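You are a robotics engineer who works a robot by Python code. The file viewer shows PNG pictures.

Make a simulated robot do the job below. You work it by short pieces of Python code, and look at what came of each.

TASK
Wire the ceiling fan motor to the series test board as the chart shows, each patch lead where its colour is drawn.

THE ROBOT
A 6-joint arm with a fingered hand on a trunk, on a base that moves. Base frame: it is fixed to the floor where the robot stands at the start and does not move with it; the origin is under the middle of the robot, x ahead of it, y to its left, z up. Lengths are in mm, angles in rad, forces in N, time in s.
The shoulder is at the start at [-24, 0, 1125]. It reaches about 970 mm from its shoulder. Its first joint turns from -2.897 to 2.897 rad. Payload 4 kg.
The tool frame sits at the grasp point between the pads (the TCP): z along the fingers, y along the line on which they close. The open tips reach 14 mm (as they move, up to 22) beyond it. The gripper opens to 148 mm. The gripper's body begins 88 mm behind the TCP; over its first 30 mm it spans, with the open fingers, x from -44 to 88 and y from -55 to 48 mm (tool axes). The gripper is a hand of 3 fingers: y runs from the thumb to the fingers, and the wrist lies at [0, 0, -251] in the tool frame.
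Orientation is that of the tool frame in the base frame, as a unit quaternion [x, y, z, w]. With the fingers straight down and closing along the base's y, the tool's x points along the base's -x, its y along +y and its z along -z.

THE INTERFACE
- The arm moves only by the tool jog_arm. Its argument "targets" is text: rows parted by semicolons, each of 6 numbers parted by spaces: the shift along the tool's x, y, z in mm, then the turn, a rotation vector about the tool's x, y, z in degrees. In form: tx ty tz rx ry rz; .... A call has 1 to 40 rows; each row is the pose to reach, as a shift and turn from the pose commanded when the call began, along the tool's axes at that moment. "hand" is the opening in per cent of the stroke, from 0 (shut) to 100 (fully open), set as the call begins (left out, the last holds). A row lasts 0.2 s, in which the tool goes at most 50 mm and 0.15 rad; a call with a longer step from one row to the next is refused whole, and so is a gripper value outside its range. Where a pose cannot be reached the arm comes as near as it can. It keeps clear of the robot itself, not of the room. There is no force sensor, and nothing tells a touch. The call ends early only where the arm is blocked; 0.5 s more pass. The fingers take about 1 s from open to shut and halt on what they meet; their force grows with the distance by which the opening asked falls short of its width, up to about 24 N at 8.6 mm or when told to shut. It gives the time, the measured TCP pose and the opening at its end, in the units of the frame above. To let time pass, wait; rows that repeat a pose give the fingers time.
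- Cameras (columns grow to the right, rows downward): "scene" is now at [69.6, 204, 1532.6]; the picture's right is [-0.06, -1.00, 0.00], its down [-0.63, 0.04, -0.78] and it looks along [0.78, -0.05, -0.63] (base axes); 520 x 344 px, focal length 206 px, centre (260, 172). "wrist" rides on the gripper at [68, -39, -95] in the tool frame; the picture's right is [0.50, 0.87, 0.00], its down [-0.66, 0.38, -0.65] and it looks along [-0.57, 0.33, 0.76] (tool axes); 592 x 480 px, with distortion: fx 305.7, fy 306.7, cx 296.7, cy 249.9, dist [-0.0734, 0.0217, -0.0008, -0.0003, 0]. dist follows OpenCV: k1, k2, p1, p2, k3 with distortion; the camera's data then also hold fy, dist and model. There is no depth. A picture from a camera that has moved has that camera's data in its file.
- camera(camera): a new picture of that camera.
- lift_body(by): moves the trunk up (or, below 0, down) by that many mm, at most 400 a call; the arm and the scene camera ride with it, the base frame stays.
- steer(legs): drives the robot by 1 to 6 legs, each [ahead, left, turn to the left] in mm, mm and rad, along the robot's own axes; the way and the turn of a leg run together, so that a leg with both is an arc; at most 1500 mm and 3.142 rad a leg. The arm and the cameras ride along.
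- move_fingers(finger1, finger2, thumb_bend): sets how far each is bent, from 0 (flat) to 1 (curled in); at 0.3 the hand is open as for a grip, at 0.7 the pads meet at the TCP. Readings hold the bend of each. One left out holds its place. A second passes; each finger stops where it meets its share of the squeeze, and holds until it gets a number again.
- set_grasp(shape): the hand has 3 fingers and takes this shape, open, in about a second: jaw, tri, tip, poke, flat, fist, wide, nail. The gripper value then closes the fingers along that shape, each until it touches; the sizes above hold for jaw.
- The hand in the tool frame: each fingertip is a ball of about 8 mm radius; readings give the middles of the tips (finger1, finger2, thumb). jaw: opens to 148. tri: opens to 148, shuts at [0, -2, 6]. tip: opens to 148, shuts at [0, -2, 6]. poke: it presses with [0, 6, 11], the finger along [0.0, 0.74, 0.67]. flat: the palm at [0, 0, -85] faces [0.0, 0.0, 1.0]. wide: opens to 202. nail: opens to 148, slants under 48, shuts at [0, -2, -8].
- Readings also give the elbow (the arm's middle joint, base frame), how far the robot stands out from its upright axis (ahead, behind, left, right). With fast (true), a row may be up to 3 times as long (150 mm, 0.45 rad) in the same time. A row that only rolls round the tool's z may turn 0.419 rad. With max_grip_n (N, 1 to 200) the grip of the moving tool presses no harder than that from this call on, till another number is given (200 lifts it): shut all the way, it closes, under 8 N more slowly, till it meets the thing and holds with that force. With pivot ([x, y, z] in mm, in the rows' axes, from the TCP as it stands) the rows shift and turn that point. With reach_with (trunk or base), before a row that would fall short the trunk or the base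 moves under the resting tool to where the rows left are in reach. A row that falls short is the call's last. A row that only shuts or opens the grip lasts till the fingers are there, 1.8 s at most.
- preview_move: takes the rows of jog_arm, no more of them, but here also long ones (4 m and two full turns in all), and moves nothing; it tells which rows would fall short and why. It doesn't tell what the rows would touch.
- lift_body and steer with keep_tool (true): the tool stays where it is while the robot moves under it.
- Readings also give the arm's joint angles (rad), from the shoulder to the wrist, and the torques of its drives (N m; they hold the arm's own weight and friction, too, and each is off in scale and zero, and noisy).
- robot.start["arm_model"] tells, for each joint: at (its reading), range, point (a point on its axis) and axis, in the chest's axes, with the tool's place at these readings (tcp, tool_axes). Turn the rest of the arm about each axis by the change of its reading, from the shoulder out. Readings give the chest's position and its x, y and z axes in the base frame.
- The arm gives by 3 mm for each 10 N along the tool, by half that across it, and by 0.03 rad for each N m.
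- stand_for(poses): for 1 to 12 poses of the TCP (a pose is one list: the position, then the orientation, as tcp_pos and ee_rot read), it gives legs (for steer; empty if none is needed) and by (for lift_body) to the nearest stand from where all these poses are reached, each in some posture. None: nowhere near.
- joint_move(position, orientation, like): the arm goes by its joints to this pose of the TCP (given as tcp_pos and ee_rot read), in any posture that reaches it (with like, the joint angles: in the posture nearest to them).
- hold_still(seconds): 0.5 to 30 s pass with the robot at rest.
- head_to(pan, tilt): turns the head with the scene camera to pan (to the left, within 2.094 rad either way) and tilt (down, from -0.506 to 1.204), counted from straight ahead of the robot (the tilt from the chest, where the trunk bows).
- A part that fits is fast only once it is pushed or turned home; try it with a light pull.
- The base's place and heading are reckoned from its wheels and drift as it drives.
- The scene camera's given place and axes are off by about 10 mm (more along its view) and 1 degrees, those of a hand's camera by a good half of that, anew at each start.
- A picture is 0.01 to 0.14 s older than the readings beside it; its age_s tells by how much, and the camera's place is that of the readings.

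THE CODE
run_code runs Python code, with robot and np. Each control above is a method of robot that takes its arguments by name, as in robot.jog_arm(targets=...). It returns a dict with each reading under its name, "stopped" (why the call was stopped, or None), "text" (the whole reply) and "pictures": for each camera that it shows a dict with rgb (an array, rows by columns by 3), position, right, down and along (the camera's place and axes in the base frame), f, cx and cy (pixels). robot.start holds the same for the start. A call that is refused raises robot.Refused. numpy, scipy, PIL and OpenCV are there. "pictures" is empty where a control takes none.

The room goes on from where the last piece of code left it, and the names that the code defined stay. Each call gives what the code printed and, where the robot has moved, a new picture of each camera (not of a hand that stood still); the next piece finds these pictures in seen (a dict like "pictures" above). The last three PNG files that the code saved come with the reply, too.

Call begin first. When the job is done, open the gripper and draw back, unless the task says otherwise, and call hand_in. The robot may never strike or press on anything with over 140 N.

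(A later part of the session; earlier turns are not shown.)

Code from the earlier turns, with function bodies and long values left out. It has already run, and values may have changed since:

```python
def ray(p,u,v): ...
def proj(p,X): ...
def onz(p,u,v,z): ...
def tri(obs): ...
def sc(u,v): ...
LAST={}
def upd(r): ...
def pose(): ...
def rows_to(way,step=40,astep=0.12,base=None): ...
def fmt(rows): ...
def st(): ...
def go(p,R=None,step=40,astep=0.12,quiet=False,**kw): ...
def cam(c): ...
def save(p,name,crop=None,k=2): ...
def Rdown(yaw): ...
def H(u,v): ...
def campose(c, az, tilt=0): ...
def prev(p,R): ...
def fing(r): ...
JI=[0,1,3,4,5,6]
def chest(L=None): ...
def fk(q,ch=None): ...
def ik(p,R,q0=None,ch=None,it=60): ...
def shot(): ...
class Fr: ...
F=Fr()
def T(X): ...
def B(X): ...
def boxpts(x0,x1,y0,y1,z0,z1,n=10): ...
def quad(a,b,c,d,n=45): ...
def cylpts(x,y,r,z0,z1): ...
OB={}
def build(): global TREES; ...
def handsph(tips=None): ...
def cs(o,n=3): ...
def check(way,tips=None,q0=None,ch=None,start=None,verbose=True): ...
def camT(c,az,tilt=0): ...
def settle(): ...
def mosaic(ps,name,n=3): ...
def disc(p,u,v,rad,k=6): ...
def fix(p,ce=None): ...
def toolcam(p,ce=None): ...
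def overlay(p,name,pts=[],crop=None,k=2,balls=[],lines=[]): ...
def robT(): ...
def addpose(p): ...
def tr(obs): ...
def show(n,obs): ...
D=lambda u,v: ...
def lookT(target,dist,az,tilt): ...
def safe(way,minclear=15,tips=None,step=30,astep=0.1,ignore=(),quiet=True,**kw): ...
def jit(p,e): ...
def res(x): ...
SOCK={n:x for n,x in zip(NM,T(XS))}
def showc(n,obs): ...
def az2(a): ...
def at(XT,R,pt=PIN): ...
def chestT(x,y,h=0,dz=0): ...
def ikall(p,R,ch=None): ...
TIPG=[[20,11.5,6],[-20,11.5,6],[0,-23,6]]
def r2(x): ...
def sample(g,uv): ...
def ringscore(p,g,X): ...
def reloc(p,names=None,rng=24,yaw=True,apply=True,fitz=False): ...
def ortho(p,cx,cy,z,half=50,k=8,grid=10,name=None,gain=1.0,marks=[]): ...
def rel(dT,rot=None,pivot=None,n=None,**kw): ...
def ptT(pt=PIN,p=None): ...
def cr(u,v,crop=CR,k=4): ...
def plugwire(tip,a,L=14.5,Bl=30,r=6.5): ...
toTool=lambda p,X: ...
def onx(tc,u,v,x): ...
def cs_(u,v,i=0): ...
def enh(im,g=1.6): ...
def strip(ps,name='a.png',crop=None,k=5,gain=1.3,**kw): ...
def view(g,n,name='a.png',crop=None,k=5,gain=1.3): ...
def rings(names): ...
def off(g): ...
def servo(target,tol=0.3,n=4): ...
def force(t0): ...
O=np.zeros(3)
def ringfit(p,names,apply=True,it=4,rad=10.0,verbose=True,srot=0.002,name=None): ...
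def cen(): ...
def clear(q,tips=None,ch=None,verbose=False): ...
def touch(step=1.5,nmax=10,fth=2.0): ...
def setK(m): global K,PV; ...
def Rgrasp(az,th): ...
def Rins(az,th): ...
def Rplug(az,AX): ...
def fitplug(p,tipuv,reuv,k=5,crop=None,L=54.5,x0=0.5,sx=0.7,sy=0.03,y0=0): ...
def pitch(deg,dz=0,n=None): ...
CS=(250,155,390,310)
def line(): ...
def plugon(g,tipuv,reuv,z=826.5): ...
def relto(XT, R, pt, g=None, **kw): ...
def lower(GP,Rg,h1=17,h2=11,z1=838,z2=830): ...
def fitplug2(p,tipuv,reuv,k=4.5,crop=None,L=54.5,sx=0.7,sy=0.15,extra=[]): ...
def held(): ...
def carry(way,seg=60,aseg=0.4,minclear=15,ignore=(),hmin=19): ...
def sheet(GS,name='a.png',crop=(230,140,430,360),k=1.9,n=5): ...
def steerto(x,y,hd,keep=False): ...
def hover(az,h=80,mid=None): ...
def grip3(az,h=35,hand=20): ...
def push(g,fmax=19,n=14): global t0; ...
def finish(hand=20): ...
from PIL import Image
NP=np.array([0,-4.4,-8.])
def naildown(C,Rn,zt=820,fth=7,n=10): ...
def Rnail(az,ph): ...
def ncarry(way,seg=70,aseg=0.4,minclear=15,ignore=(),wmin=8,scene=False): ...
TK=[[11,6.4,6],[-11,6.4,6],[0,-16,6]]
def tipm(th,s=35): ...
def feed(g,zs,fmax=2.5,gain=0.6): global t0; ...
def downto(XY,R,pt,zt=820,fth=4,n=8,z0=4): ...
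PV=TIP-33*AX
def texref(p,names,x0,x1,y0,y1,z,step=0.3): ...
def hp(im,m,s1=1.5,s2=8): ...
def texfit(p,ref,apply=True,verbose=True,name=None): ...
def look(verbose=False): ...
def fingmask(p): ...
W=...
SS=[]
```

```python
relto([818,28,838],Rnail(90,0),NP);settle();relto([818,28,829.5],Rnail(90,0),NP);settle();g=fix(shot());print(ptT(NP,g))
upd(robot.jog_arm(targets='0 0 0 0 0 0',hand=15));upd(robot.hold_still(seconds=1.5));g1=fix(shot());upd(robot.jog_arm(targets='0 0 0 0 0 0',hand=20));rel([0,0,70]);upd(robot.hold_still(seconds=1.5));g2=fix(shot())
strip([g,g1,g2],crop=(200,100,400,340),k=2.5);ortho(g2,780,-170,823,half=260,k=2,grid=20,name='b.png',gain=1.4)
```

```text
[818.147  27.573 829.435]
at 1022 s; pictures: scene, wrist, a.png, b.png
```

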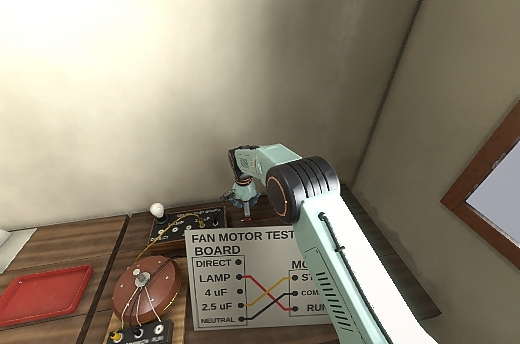

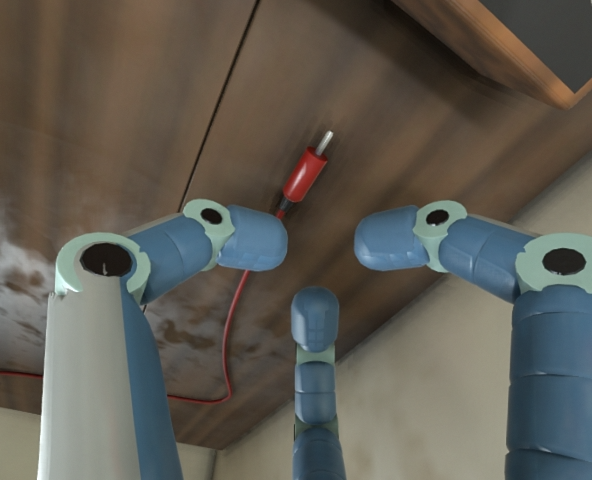

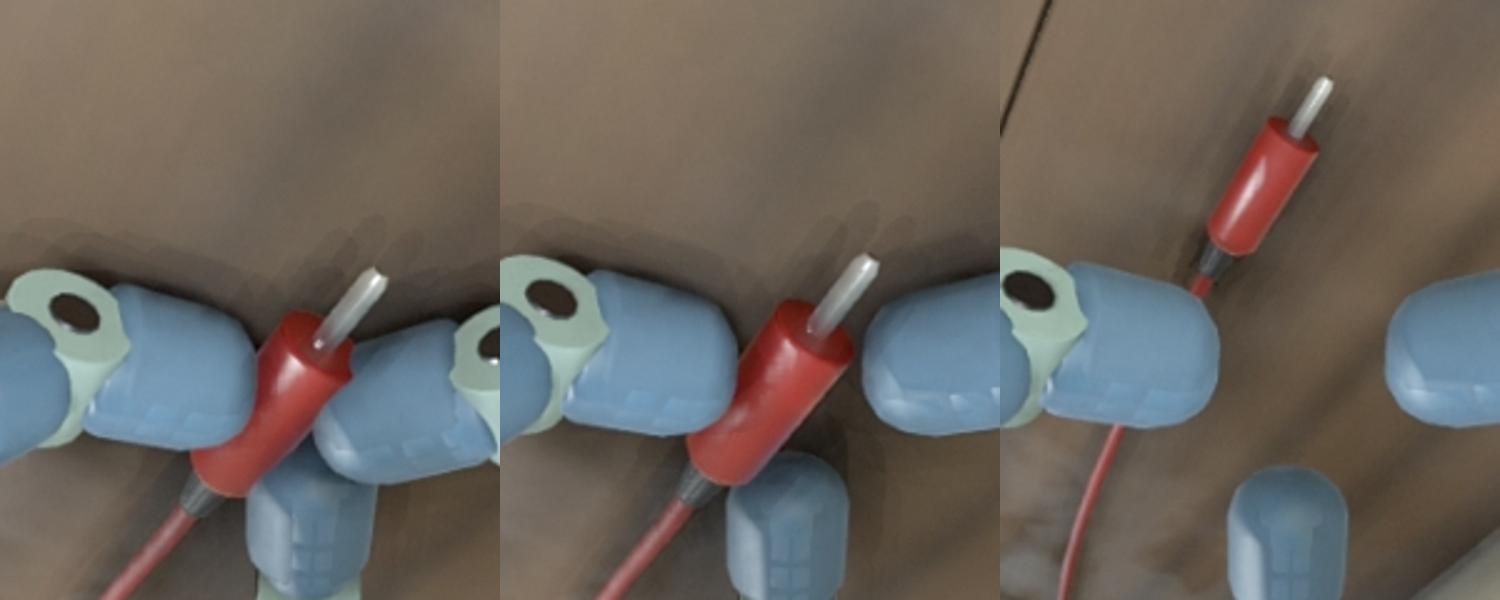

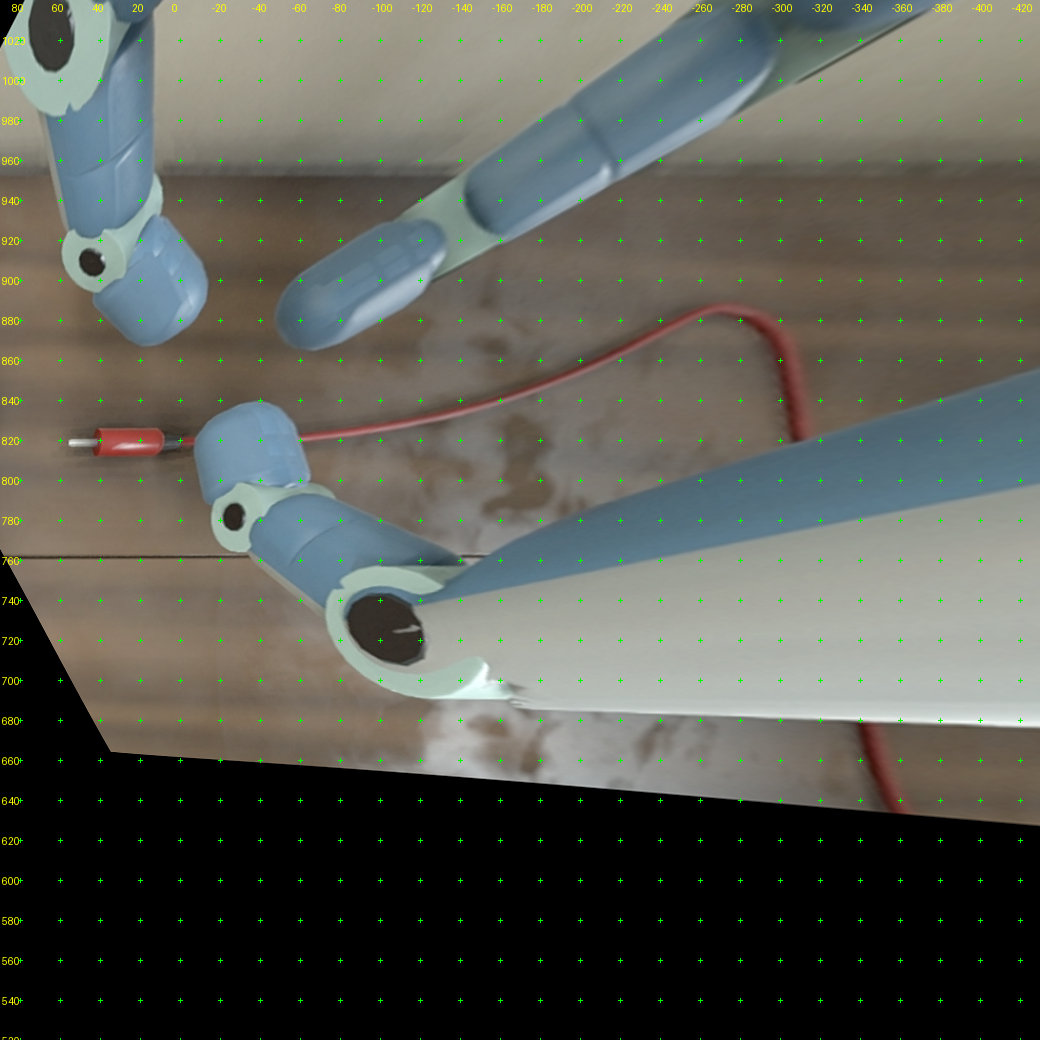

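```python
safe([at([790,20,1030],Rnail(80,15),NP),at([740,30,1160],Rnail(60,40),NP)],minclear=20)
upd(robot.set_grasp(shape='jaw'))
steerto(224,90,0);upd(robot.head_to(pan=0.15,tilt=0.8))
w=[camT([745,275,1200],50,6)];check(w);safe(w,minclear=20);settle();gA=fix(shot())
RN=['LAMP','4uF','DIRECT'];N_='LAMP';REF=None;ringfit(gA,['4uF','DIRECT']);ortho(gA,760,300,883,half=130,k=4,grid=20,name='a.png',gain=1.3)
w=[camT([640,290,1180],25,25)];check(w);safe(w,minclear=20);settle();gB=fix(shot());ortho(gB,760,300,883,half=130,k=4,grid=20,name='b.png',gain=1.3);print(T(gA['position']),T(gB['position']))
```

```text
(array([230.398,  93.019]), np.float64(-0.6935161825017779)) None
ikerr 0.0 q [-0.13  0.21  1.99  1.32  0.53  0.24] hand-chart:69 fing-plugY:71 fing-chart:76 fing-plugN:97
ringfit n 120 shift [-3.2   2.28  0.45] rot [0.02 0.06 0.04] med 0.10 px
ikerr 101.8 q [-0.44  0.13  2.5   2.86  0.76 -1.12] hand-chart:28 fing-motor:43 fing-chart:43 arm-chart:85
Traceback (most recent call last):
  File "code185", line 7, in <module>
    w=[camT([640,290,1180],25,25)];check(w);safe(w,minclear=20);settle();gB=fix(shot());ortho(gB,760,300,883,half=130,k=4,grid=20,name='b.png',gain=1.3);print(T(gA['position']),T(gB['position']))
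                                            ~~~~^^^^^^^^^^^^^^^
  File "code23", line 4, in safe
    if e>2 or o[0][0]<minclear: raise RuntimeError('unsafe: ikerr %.1f %s q %s'%(e,cs(o),q.round(2)))
                                ^^^^^^^^^^^^^^^^^^^^^^^^^^^^^^^^^^^^^^^^^^^^^^^^^^^^^^^^^^^^^^^^^^^^^
RuntimeError: unsafe: ikerr 101.8 hand-chart:28 fing-motor:43 fing-chart:43 q [-0.44  0.13  0.    2.5   2.86  0.76 -1.12]
at 1033 s; pictures: scene, wrist, a.png
```

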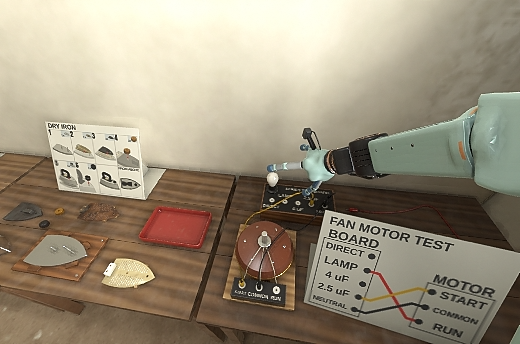

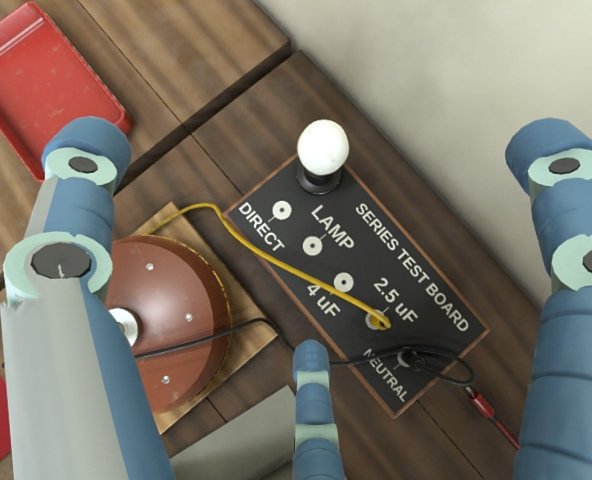

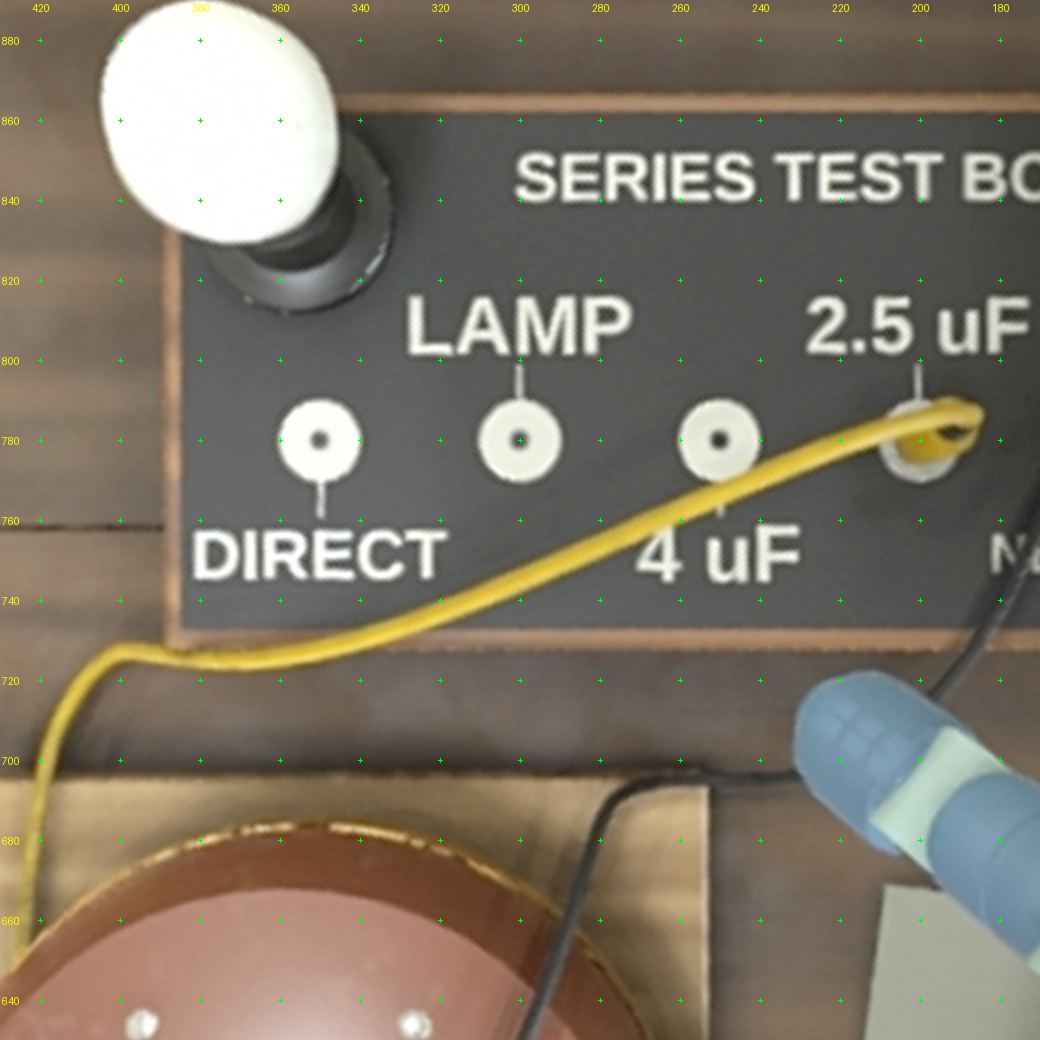

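```python
setK(0);tpB=np.array([819,56,826.5])
for base in ((230,93,0),(224,0,0)):
    ch=chestT(*base);print(base)
    p,R=at(tpB-27*az2(90),Rgrasp(90,40),PV)
    for q in ikall(p,R,ch)[:1]: print('  pick',q[JI].round(2),cs([x for x in clear(q,TK,ch) if x[1:]!=('fing','table')]))
    for azi in (-45,-35,-25):
        for th in (32,45,55):
            tp_,a_=tipm(th);p,R=at(SOCK['LAMP']-[0,0,5],Rins(azi,th),tp_)
            for q in [q for q in ikall(p,R,ch) if q[5]>0][:1]: print('  ins',azi,th,q[JI].round(2),cs(clear(q,TK,ch),4))
    for a in (-50,-30,0,30,45,60):
        p,R=at(SOCK['LAMP']+[0,0,26],Rins(a,0),O)
        for q in [q for q in ikall(p,R,ch) if q[5]>0][:1]: print('  vert',a,q[JI].round(2),cs(clear(q,TIPG,ch),4))
```

```text
(230, 93, 0)
  pick [0.39 1.2  0.91 0.84 1.43 0.81] arm-chart:14 hand-backwall:45 hand-table:48
  ins -45 32 [-0.58  0.71  1.55 -0.88  0.85  1.99] fing-bulb:3 fing-board:12 hand-bulb:39 fing-motor:42
  ins -45 45 [-0.65  0.77  1.58 -1.15  0.97  2.27] fing-bulb:6 fing-board:8 fing-motor:34 hand-bulb:50
  ins -45 55 [-0.7   0.84  1.58 -1.31  1.1   2.43] fing-board:-0 fing-bulb:9 fing-motor:25 hand-motor:33
  ins -35 32 [-0.57  0.67  1.65 -0.97  0.73  1.92] fing-bulb:7 fing-board:13 fing-motor:36 hand-bulb:48
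  ins -35 45 [-0.64  0.71  1.71 -1.32  0.85  2.29] fing-board:8 fing-bulb:12 fing-motor:27 hand-motor:51
  ins -35 55 [-0.69  0.78  1.73 -1.5   0.99  2.49] fing-board:-1 fing-motor:17 fing-bulb:17 hand-motor:29
  ins -25 32 [-0.55  0.62  1.74 -1.07  0.6   1.86] fing-bulb:12 fing-board:12 fing-motor:32 hand-bulb:56
  ins -25 45 [-0.62  0.66  1.83 -1.52  0.73  2.34] fing-board:8 fing-bulb:19 fing-motor:23 hand-motor:44
  ins -25 55 [-0.66  0.72  1.87 -1.72  0.89  2.58] fing-board:0 fing-motor:12 hand-motor:12 fing-bulb:25
  vert -50 [-0.35  0.76  1.33 -0.06  0.93  1.26] hand-bulb:7 fing-board:12 fing-bulb:13 fing-plugY:42
  vert -30 [-0.35  0.76  1.33 -0.06  0.93  0.91] fing-bulb:1 fing-board:12 hand-bulb:20 fing-plugY:37
  vert 0 [-0.35  0.76  1.33 -0.06  0.93  0.38] fing-bulb:1 fing-board:12 hand-bulb:20 fing-plugY:48
  vert 30 [-0.35  0.76  1.33 -0.06  0.93 -0.14] fing-board:12 hand-bulb:20 fing-bulb:20 hand-plugY:62
  vert 45 [-0.35  0.76  1.33 -0.06  0.93 -0.4 ] fing-board:13 hand-bulb:20 fing-bulb:32 fing-plugY:58
  vert 60 [-0.35  0.76  1.33 -0.06  0.93 -0.66] fing-board:12 hand-bulb:20 fing-bulb:20 fing-plugY:48
(224, 0, 0)
  pick [0.26 1.11 1.09 0.92 1.28 0.81] arm-chart:37 hand-backwall:45 hand-table:48
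  ins -45 32 [-0.7   0.86  1.25 -0.78  1.02  1.93] fing-bulb:3 fing-board:12 hand-bulb:39 fing-motor:42
  ins -45 45 [-0.77  0.93  1.26 -1.02  1.13  2.15] fing-bulb:6 fing-board:8 fing-motor:34 hand-bulb:50
  ins -45 55 [-0.81  0.99  1.24 -1.17  1.23  2.27] fing-board:-0 fing-bulb:9 fing-motor:25 hand-motor:33
  ins -35 32 [-0.69  0.8   1.38 -0.85  0.89  1.86] fing-bulb:7 fing-board:13 fing-motor:36 hand-bulb:48
  ins -35 45 [-0.76  0.85  1.43 -1.15  0.98  2.15] fing-board:8 fing-bulb:12 fing-motor:27 hand-motor:51
  ins -35 55 [-0.8   0.91  1.44 -1.32  1.09  2.32] fing-board:-1 fing-motor:17 fing-bulb:17 hand-motor:29
  ins -25 32 [-0.68  0.75  1.49 -0.92  0.75  1.78] fing-bulb:12 fing-board:12 fing-motor:32 hand-bulb:56
  ins -25 45 [-0.74  0.78  1.57 -1.3   0.83  2.17] fing-board:8 fing-bulb:19 fing-motor:23 hand-motor:44
  ins -25 55 [-0.79  0.84  1.6  -1.51  0.96  2.39] fing-board:0 fing-motor:12 hand-motor:12 fing-bulb:25
  vert -50 [-0.49  0.89  1.08 -0.07  1.06  1.39] hand-bulb:7 fing-board:12 fing-bulb:13 fing-plugY:42
  vert -30 [-0.48  0.89  1.08 -0.07  1.06  1.04] fing-bulb:1 fing-board:12 hand-bulb:20 fing-plugY:37
  vert 0 [-0.48  0.89  1.08 -0.07  1.06  0.52] fing-bulb:1 fing-board:12 hand-bulb:20 fing-plugY:48
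  vert 30 [-0.48  0.89  1.08 -0.07  1.06 -0.01] fing-board:12 hand-bulb:20 fing-bulb:20 hand-plugY:62
  vert 45 [-0.48  0.89  1.08 -0.07  1.06 -0.27] fing-board:13 hand-bulb:20 fing-bulb:32 fing-plugY:58
  vert 60 [-0.48  0.89  1.08 -0.07  1.06 -0.53] fing-board:12 hand-bulb:20 fing-bulb:20 fing-plugY:48
at 1033 s; pictures: none, as the robot has not moved
```

```python
upd(robot.jog_arm(targets='0 0 0 0 0 0',hand=20,max_grip_n=10));settle();steerto(224,0,0);F.t[2]=0
w=[at([770,60,1100],Rgrasp(80,55),PV),at([815,22,950],Rgrasp(90,48),PV),at([819,27,865],Rgrasp(90,41),PV)]
check(w);print(LAST['joint angles'])
for q in ikall(*w[-1]): print(q[JI].round(2))
w2=[at([760,100,1130],Rins(-30,0),PV),at([790,50,1040],Rgrasp(110,75),PV)]+w[1:];check(w2)
```

```text
(array([215.632,   2.651]), np.float64(-0.9226993005541075)) None
ikerr 0.0 q [0.25 1.03 1.12 0.89 1.31 0.85] fing-table:38 hand-backwall:45 fing-board:64 arm-chart:64
[-0.131, 0.208, 0.0, 1.988, 1.295, 0.531, 0.258]
[0.25 1.03 1.12 0.89 1.31 0.85]
[ 0.25  1.03  1.12 -2.25 -1.31 -2.29]
ikerr 0.0 q [0.25 1.03 1.12 0.89 1.31 0.85] fing-table:38 hand-backwall:45 fing-board:64 arm-chart:64
at 1038 s; pictures: scene, wrist
```

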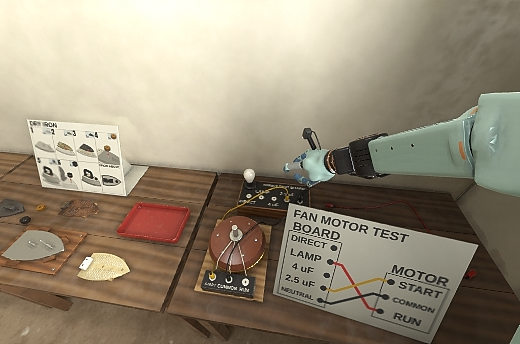

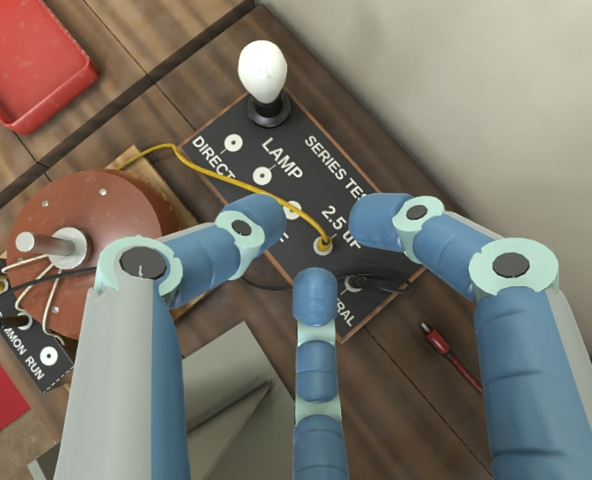

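```python
safe(w,minclear=15);settle();g=fix(shot());print(ptT(PV,g));ortho(g,820,30,826.5,half=50,k=9,name='b.png',gain=1.4)
```

```text
[818.902  24.567 865.678]
at 1043 s; pictures: scene, wrist, b.png
```

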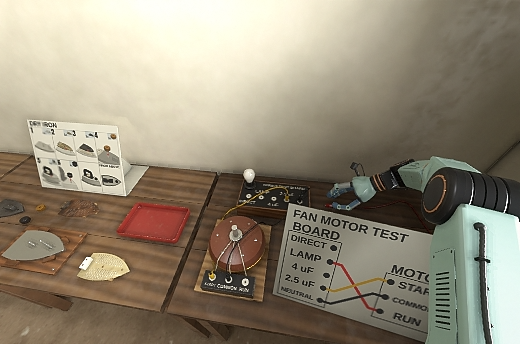

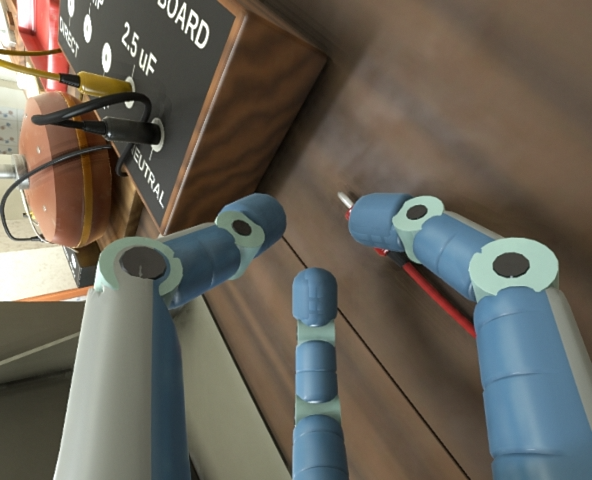

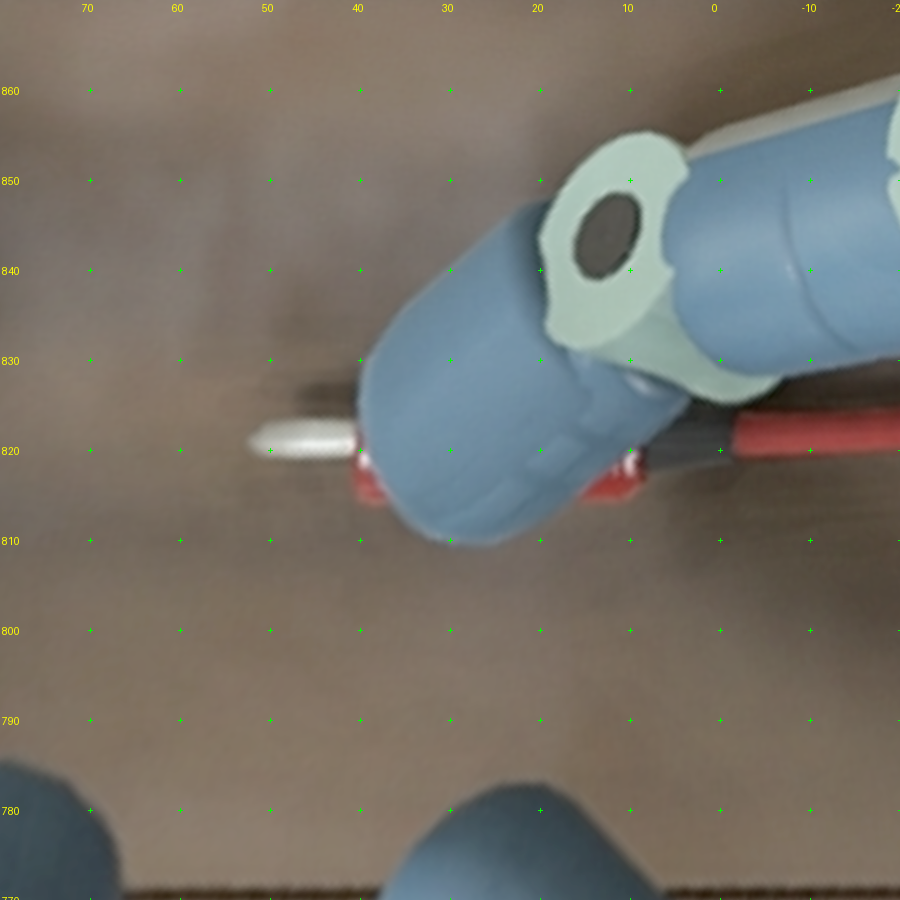

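```python
az=90.7;GP=np.array([821.1,52.3,826.5])-26.7*az2(az);Rg=Rgrasp(az,40)
g1=lower(GP,Rg)
strip([g1],crop=(230,140,430,340),k=4)
```

```text
[822.086  26.154 831.191]
[820.8  27.2 829.9] [ 0.2  0.3 -0.6] df 0.0
[821.5  27.3 828. ] [ 0.5  0.5 -0.1] df 0.0
[822.3  27.  826.4] [ 0.1  0.  -0.2] df 0.0
[821.1  26.8 825.8] [-0.4 -0.1  1.2] df 0.0
[821.8  26.  826.4] [ 0.3 -0.1  1.8] df 1.6
[821.2  25.6 824.9] [ 0.1 -0.2  3.6] df 2.3
[821.2  25.6 824.9] w 16.0 [[14.7, 6.3, 4.4], [-13.5, 7.3, 5.8], [-0.5, -15.6, 6.4]] [0.66, 0.66, 0.66] [0.4, -23.44, 0.23, -5.35, 0.1, 0.03, 0.1]
[822.307  25.436 823.393]
at 1051 s; pictures: scene, wrist, a.png
```

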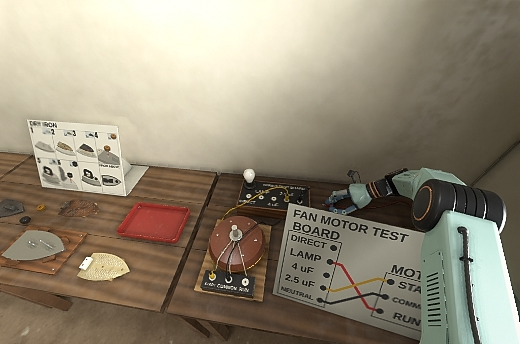

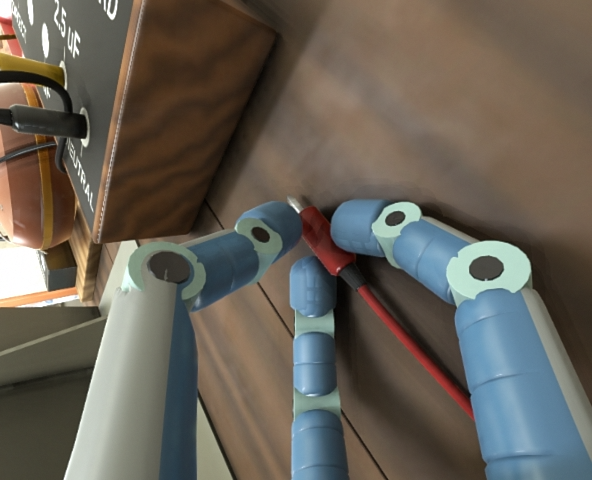

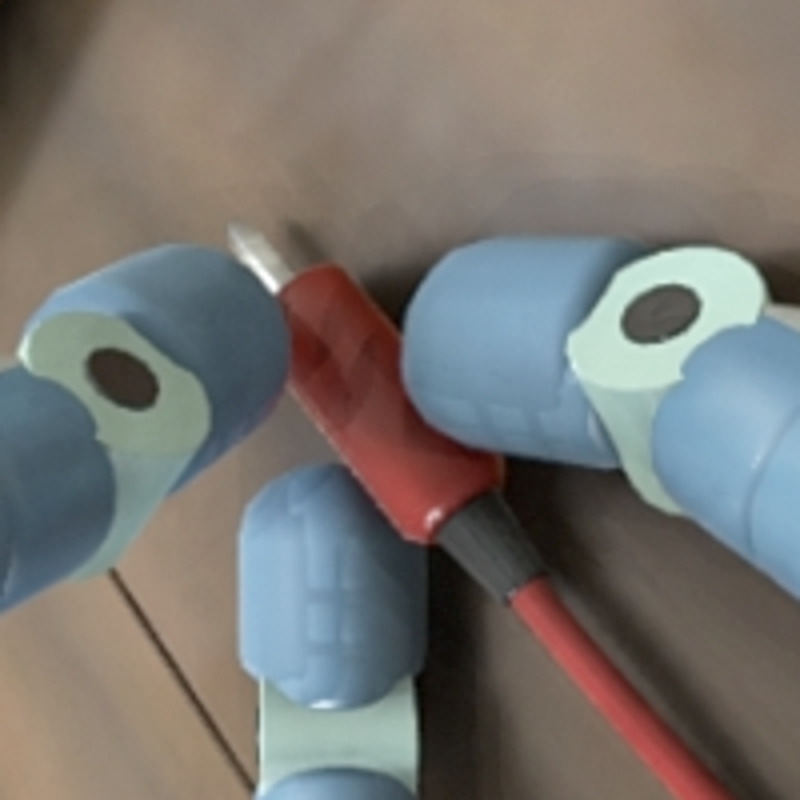

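```python
upd(robot.jog_arm(targets='0 0 0 0 0 0',max_grip_n=20));upd(robot.move_fingers(finger1=0.8,finger2=0.8));line();g2=fix(shot())
rel([0,0,20],n=3);settle();line();g3=fix(shot());print(held())
strip([g2,g3],k=4.5)
OB['plugY']=np.vstack([cylpts(780,200,7,882,930),cylpts(780,203,4,930,995)]);build()
W=[at([810,35,890],Rgrasp(103,55),PV),at([780,60,985],Rgrasp(128,85),PV),at([768,170,1055],Rgrasp(148,110),PV),at([768,290,1050],Rgrasp(155,130),PV),at([772,298,965],Rins(-25,44),PV)]
check(W)
```

```text
[821.9  26.3 823.9] w 8.2 [[12.2, 3.9, 4.7], [-11.4, 4.0, 3.5], [-0.5, -15.6, 6.4]] [0.69, 0.69, 0.66] [0.64, -26.12, 0.25, -6.0, 0.61, 0.57, 0.08]
[822.2  25.6 843.8] w 8.3 [[12.2, 3.9, 4.7], [-11.4, 4.0, 3.5], [-0.5, -15.6, 6.4]] [0.69, 0.68, 0.66] [0.61, -25.52, 0.31, -6.24, 0.64, 0.55, 0.08]
23.630700370492622
ikerr 0.0 q [-0.77  0.65  1.62 -1.2   0.86  2.05] fing-bulb:34 fing-table:38 hand-backwall:43 fing-plugN:47
at 1054 s; pictures: scene, wrist, a.png
```

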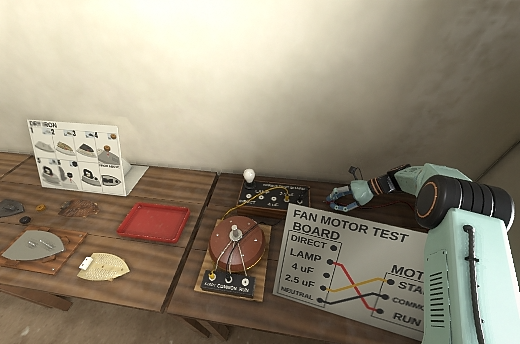

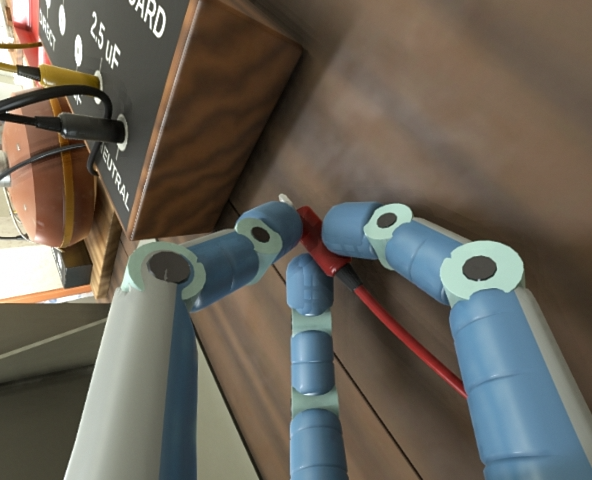

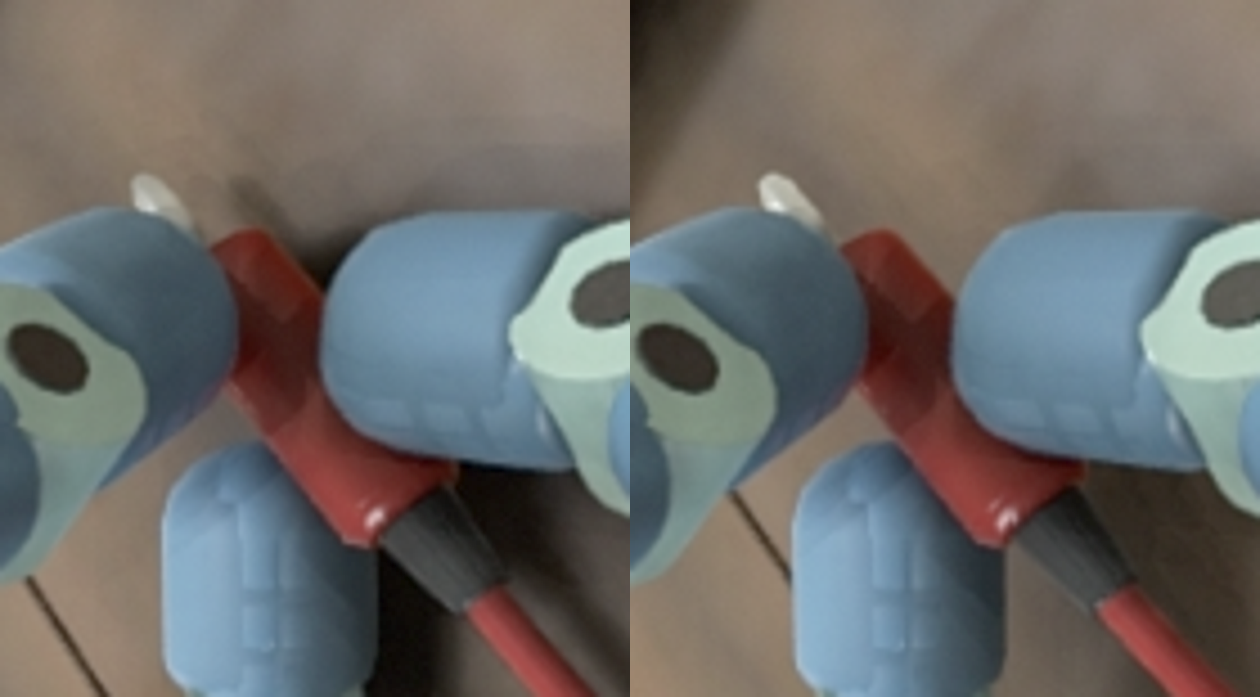

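```python
TIP,AX=fitplug2(g3,(766-630,176),(1117-630,597))
W=[at([805,35,880],Rgrasp(112,65),PV),at([795,40,930],Rgrasp(158,100),PV),at([780,60,1030],Rins(-6,28),PV),at([770,170,1050],Rins(-6,38),PV),at([768,290,1040],Rins(-15,42),PV),at([770,298,975],Rins(-25,44),PV)]
GS=carry(W,seg=110,aseg=0.6,minclear=12);line()
sheet(GS,k=1.5)
```

```text
tip [  0.728 -17.999  30.817] axis [ 0.011 -0.684  0.73 ] theta 43.1 skew 0.7 res [ 0.   0.  -0.  -0.  -0.   0.1] dist [12. 12. 15.] pinch 34.5 from tip
ikerr 0.0 q [-0.77  0.63  1.62 -1.19  0.87  2.03] fing-table:30 fing-bulb:40 hand-plugN:43 hand-backwall:43
[795.  63. 874.] 23.6 | [782.  56. 888.] 23.6 | [775.  47. 910.] 23.6 | [ 769.   62. 1005.] 23.6 | [ 767.  117. 1010.] 23.6 | [ 762.  172. 1025.] 22.2 | [ 761.  232. 1012.] 22.2 | [ 764.  292. 1012.] 22.2 | [766. 302. 947.] 22.2 | 
[769.7 299.7 976. ] w 8.5 [[10.8, 4.3, 4.2], [-11.4, 4.0, 3.5], [-0.5, -15.6, 6.4]] [0.69, 0.69, 0.66] [-1.95, -21.59, 0.31, -6.1, -0.62, 0.2, 0.13]
at 1071 s; pictures: scene, wrist, a.png
```

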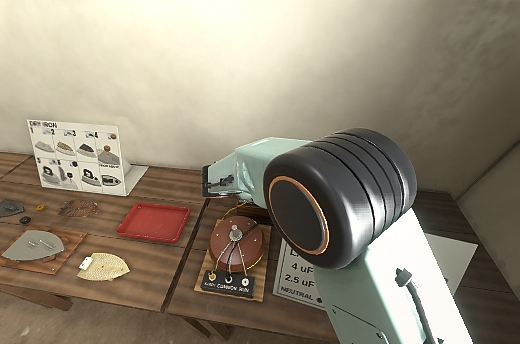

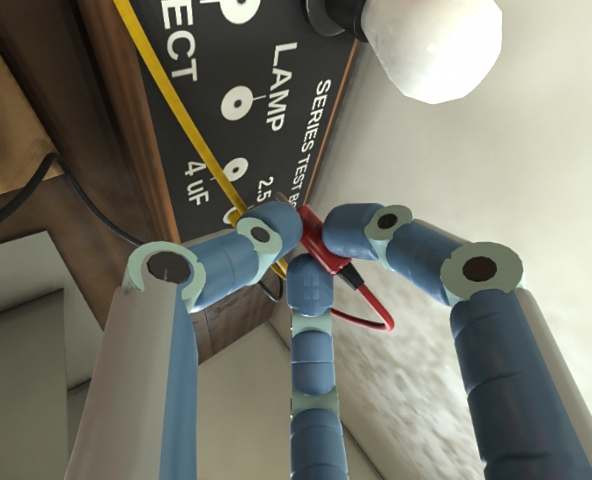

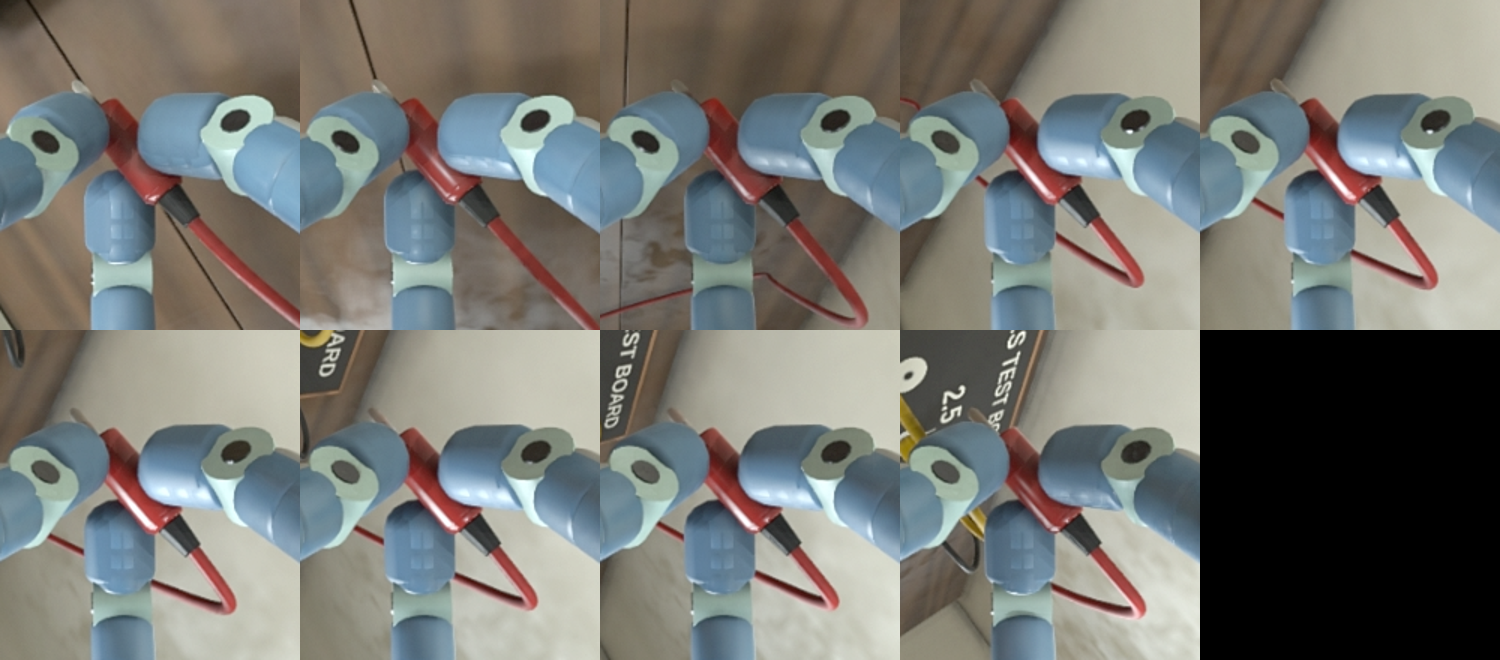

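```python
RN=['LAMP','4uF','DIRECT'];N_='LAMP';REF=None;settle();g=fix(shot());reloc(g,names=['LAMP','4uF','DIRECT'],yaw=False);ringfit(g,RN)
relto(SOCK[N_]+[0,0,25],Rplug(-25,AX),TIP,g);settle();g=look(True);print(off(g),held(),F.t)
Image.fromarray(enh(np.hstack([overlay(g,None,crop=CS,k=4.5),overlay(g,None,crop=CS,k=4.5,lines=plugwire(g['tcp']+g['R'].apply(TIP),g['R'].apply(AX)))]),1.5)).save('a.png')
```

```text
reloc ['LAMP', '4uF'] shift [ 1.76  1.85 -0.  ] yaw 0.00 rms 0.43 px
ringfit n 148 shift [ 0.33 -0.98 -0.5 ] rot [ 0.02 -0.03  0.04] med 0.20 px
ringfit n 151 shift [-0.11  0.67  0.82] rot [ 0.11 -0.02 -0.01] med 0.22 px
[ 0.447 -0.789 26.239] 22.21305922199822 [2.677 2.652 0.323]
at 1076 s; pictures: scene, wrist, a.png
```

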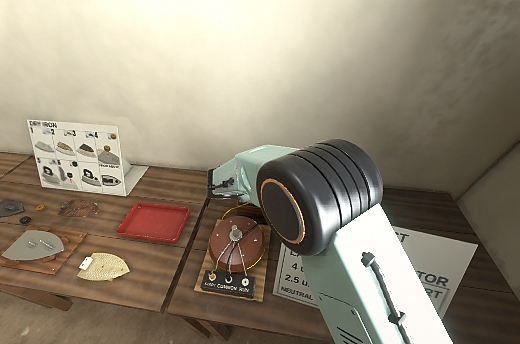

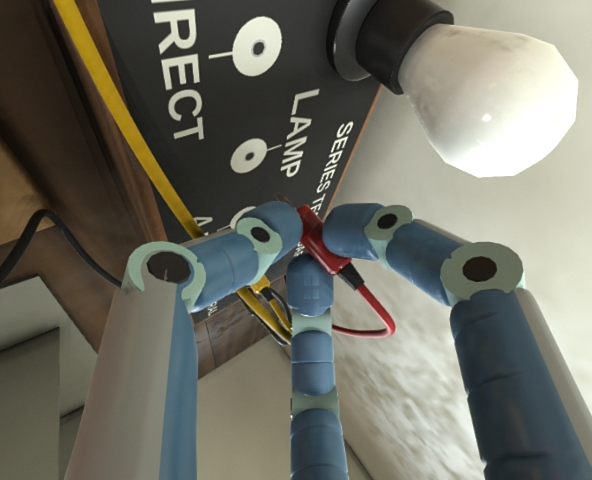

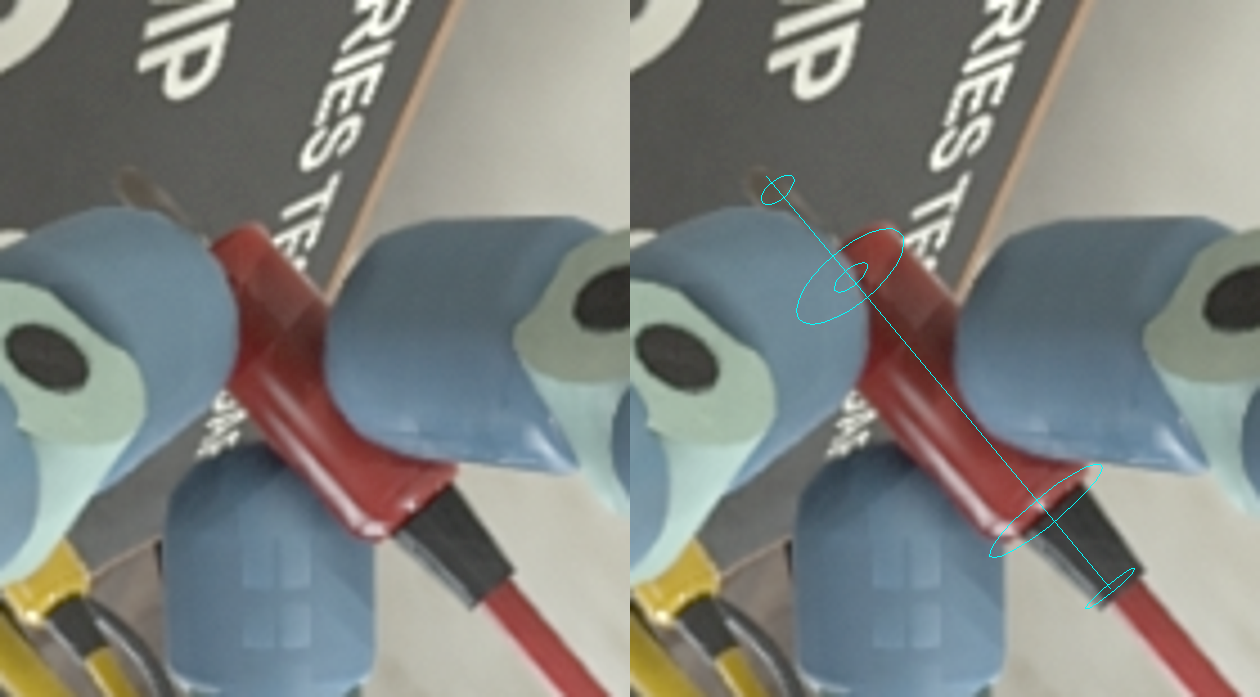

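```python
TIP,AX=fitplug2(g,(121,171),(493,589));PV=TIP-33*AX
Ri=Rplug(-25,AX);check([at(SOCK[N_]+[0,0,-6],Ri,TIP)])
relto(SOCK[N_]+[0,0,9],Ri,TIP,g);settle()
g=servo(np.array([0,0,3.]));view(g,N_,crop=(240,160,330,250),k=8);print(held(),F.t)
```

```text
tip [  1.223 -19.881  29.459] axis [ 0.046 -0.761  0.647] theta 49.6 skew 2.7 res [ 0.   0.  -0.  -0.  -0.   0.3] dist [11.7 11.8 14.8] pinch 34.9 from tip
ikerr 0.0 q [-0.77  0.82  1.56 -1.37  0.92  2.21] fing-board:4 fing-motor:17 fing-bulb:20 hand-motor:30
servo [-0.284  0.254  2.744]
22.21305922199822 [3.455 3.315 1.772]
at 1082 s; pictures: scene, wrist, a.png
```

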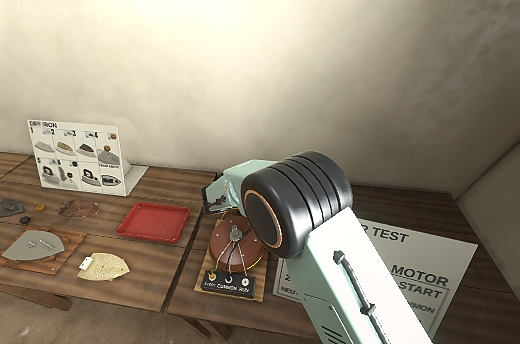

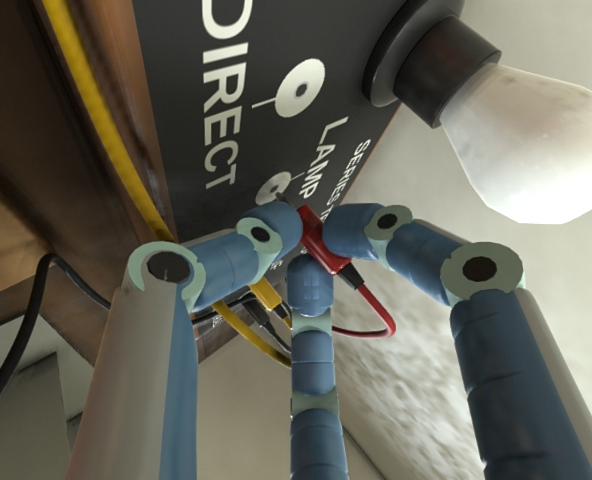

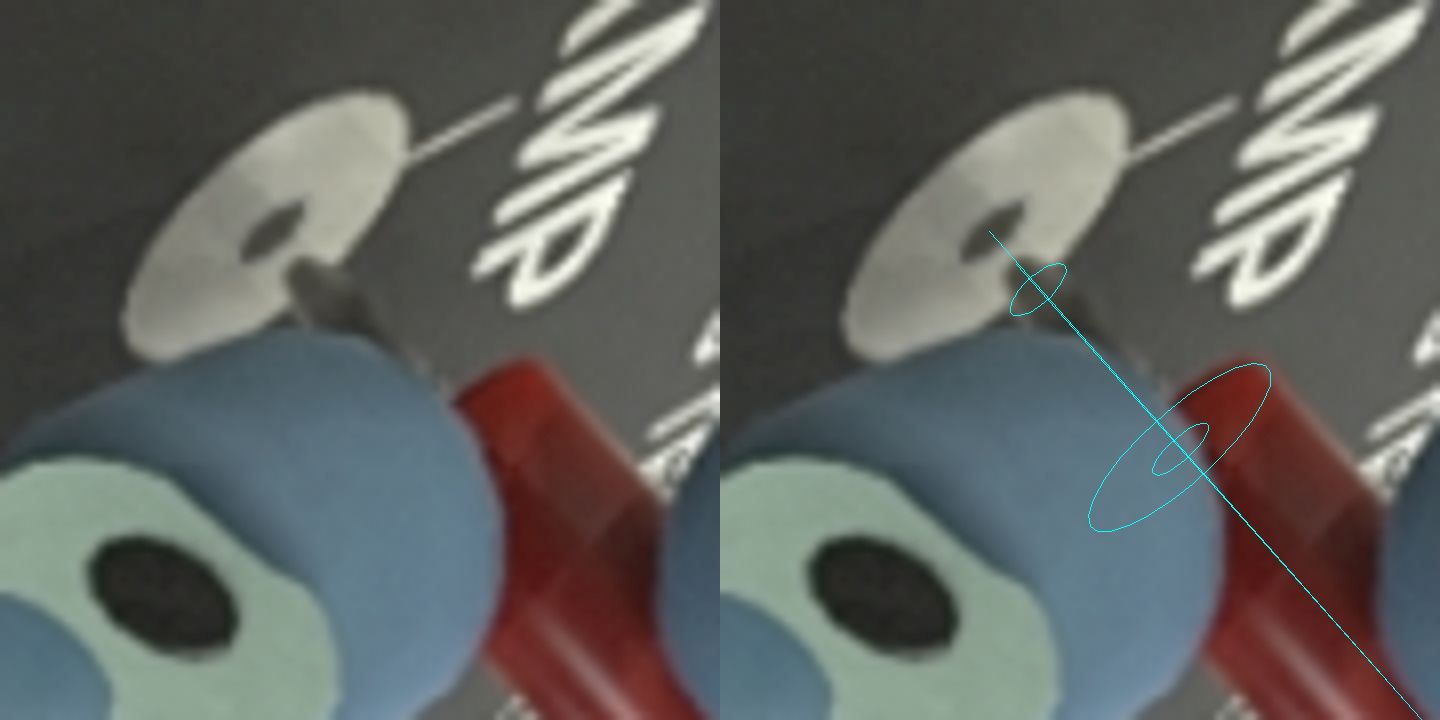

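```python
g,GS=feed(g,[1,-1,-2.5,-4]);print(F.t)
sheet(GS,crop=(250,165,370,300),k=4,n=3)
```

```text
[-0.04 -0.86  0.55] [ 0.   0.  -0.1] 22.2
[ 0.78  0.24 -1.45] [-0.  -0.2  0.1] 22.8
[-0.34  0.09 -2.3 ] [ 0.  -0.2  0.7] 22.8
[-0.38  0.04 -3.99] [ 0.1 -0.3  1.3] 22.8
[1.794 2.638 0.79 ]
at 1087 s; pictures: scene, wrist, a.png
```

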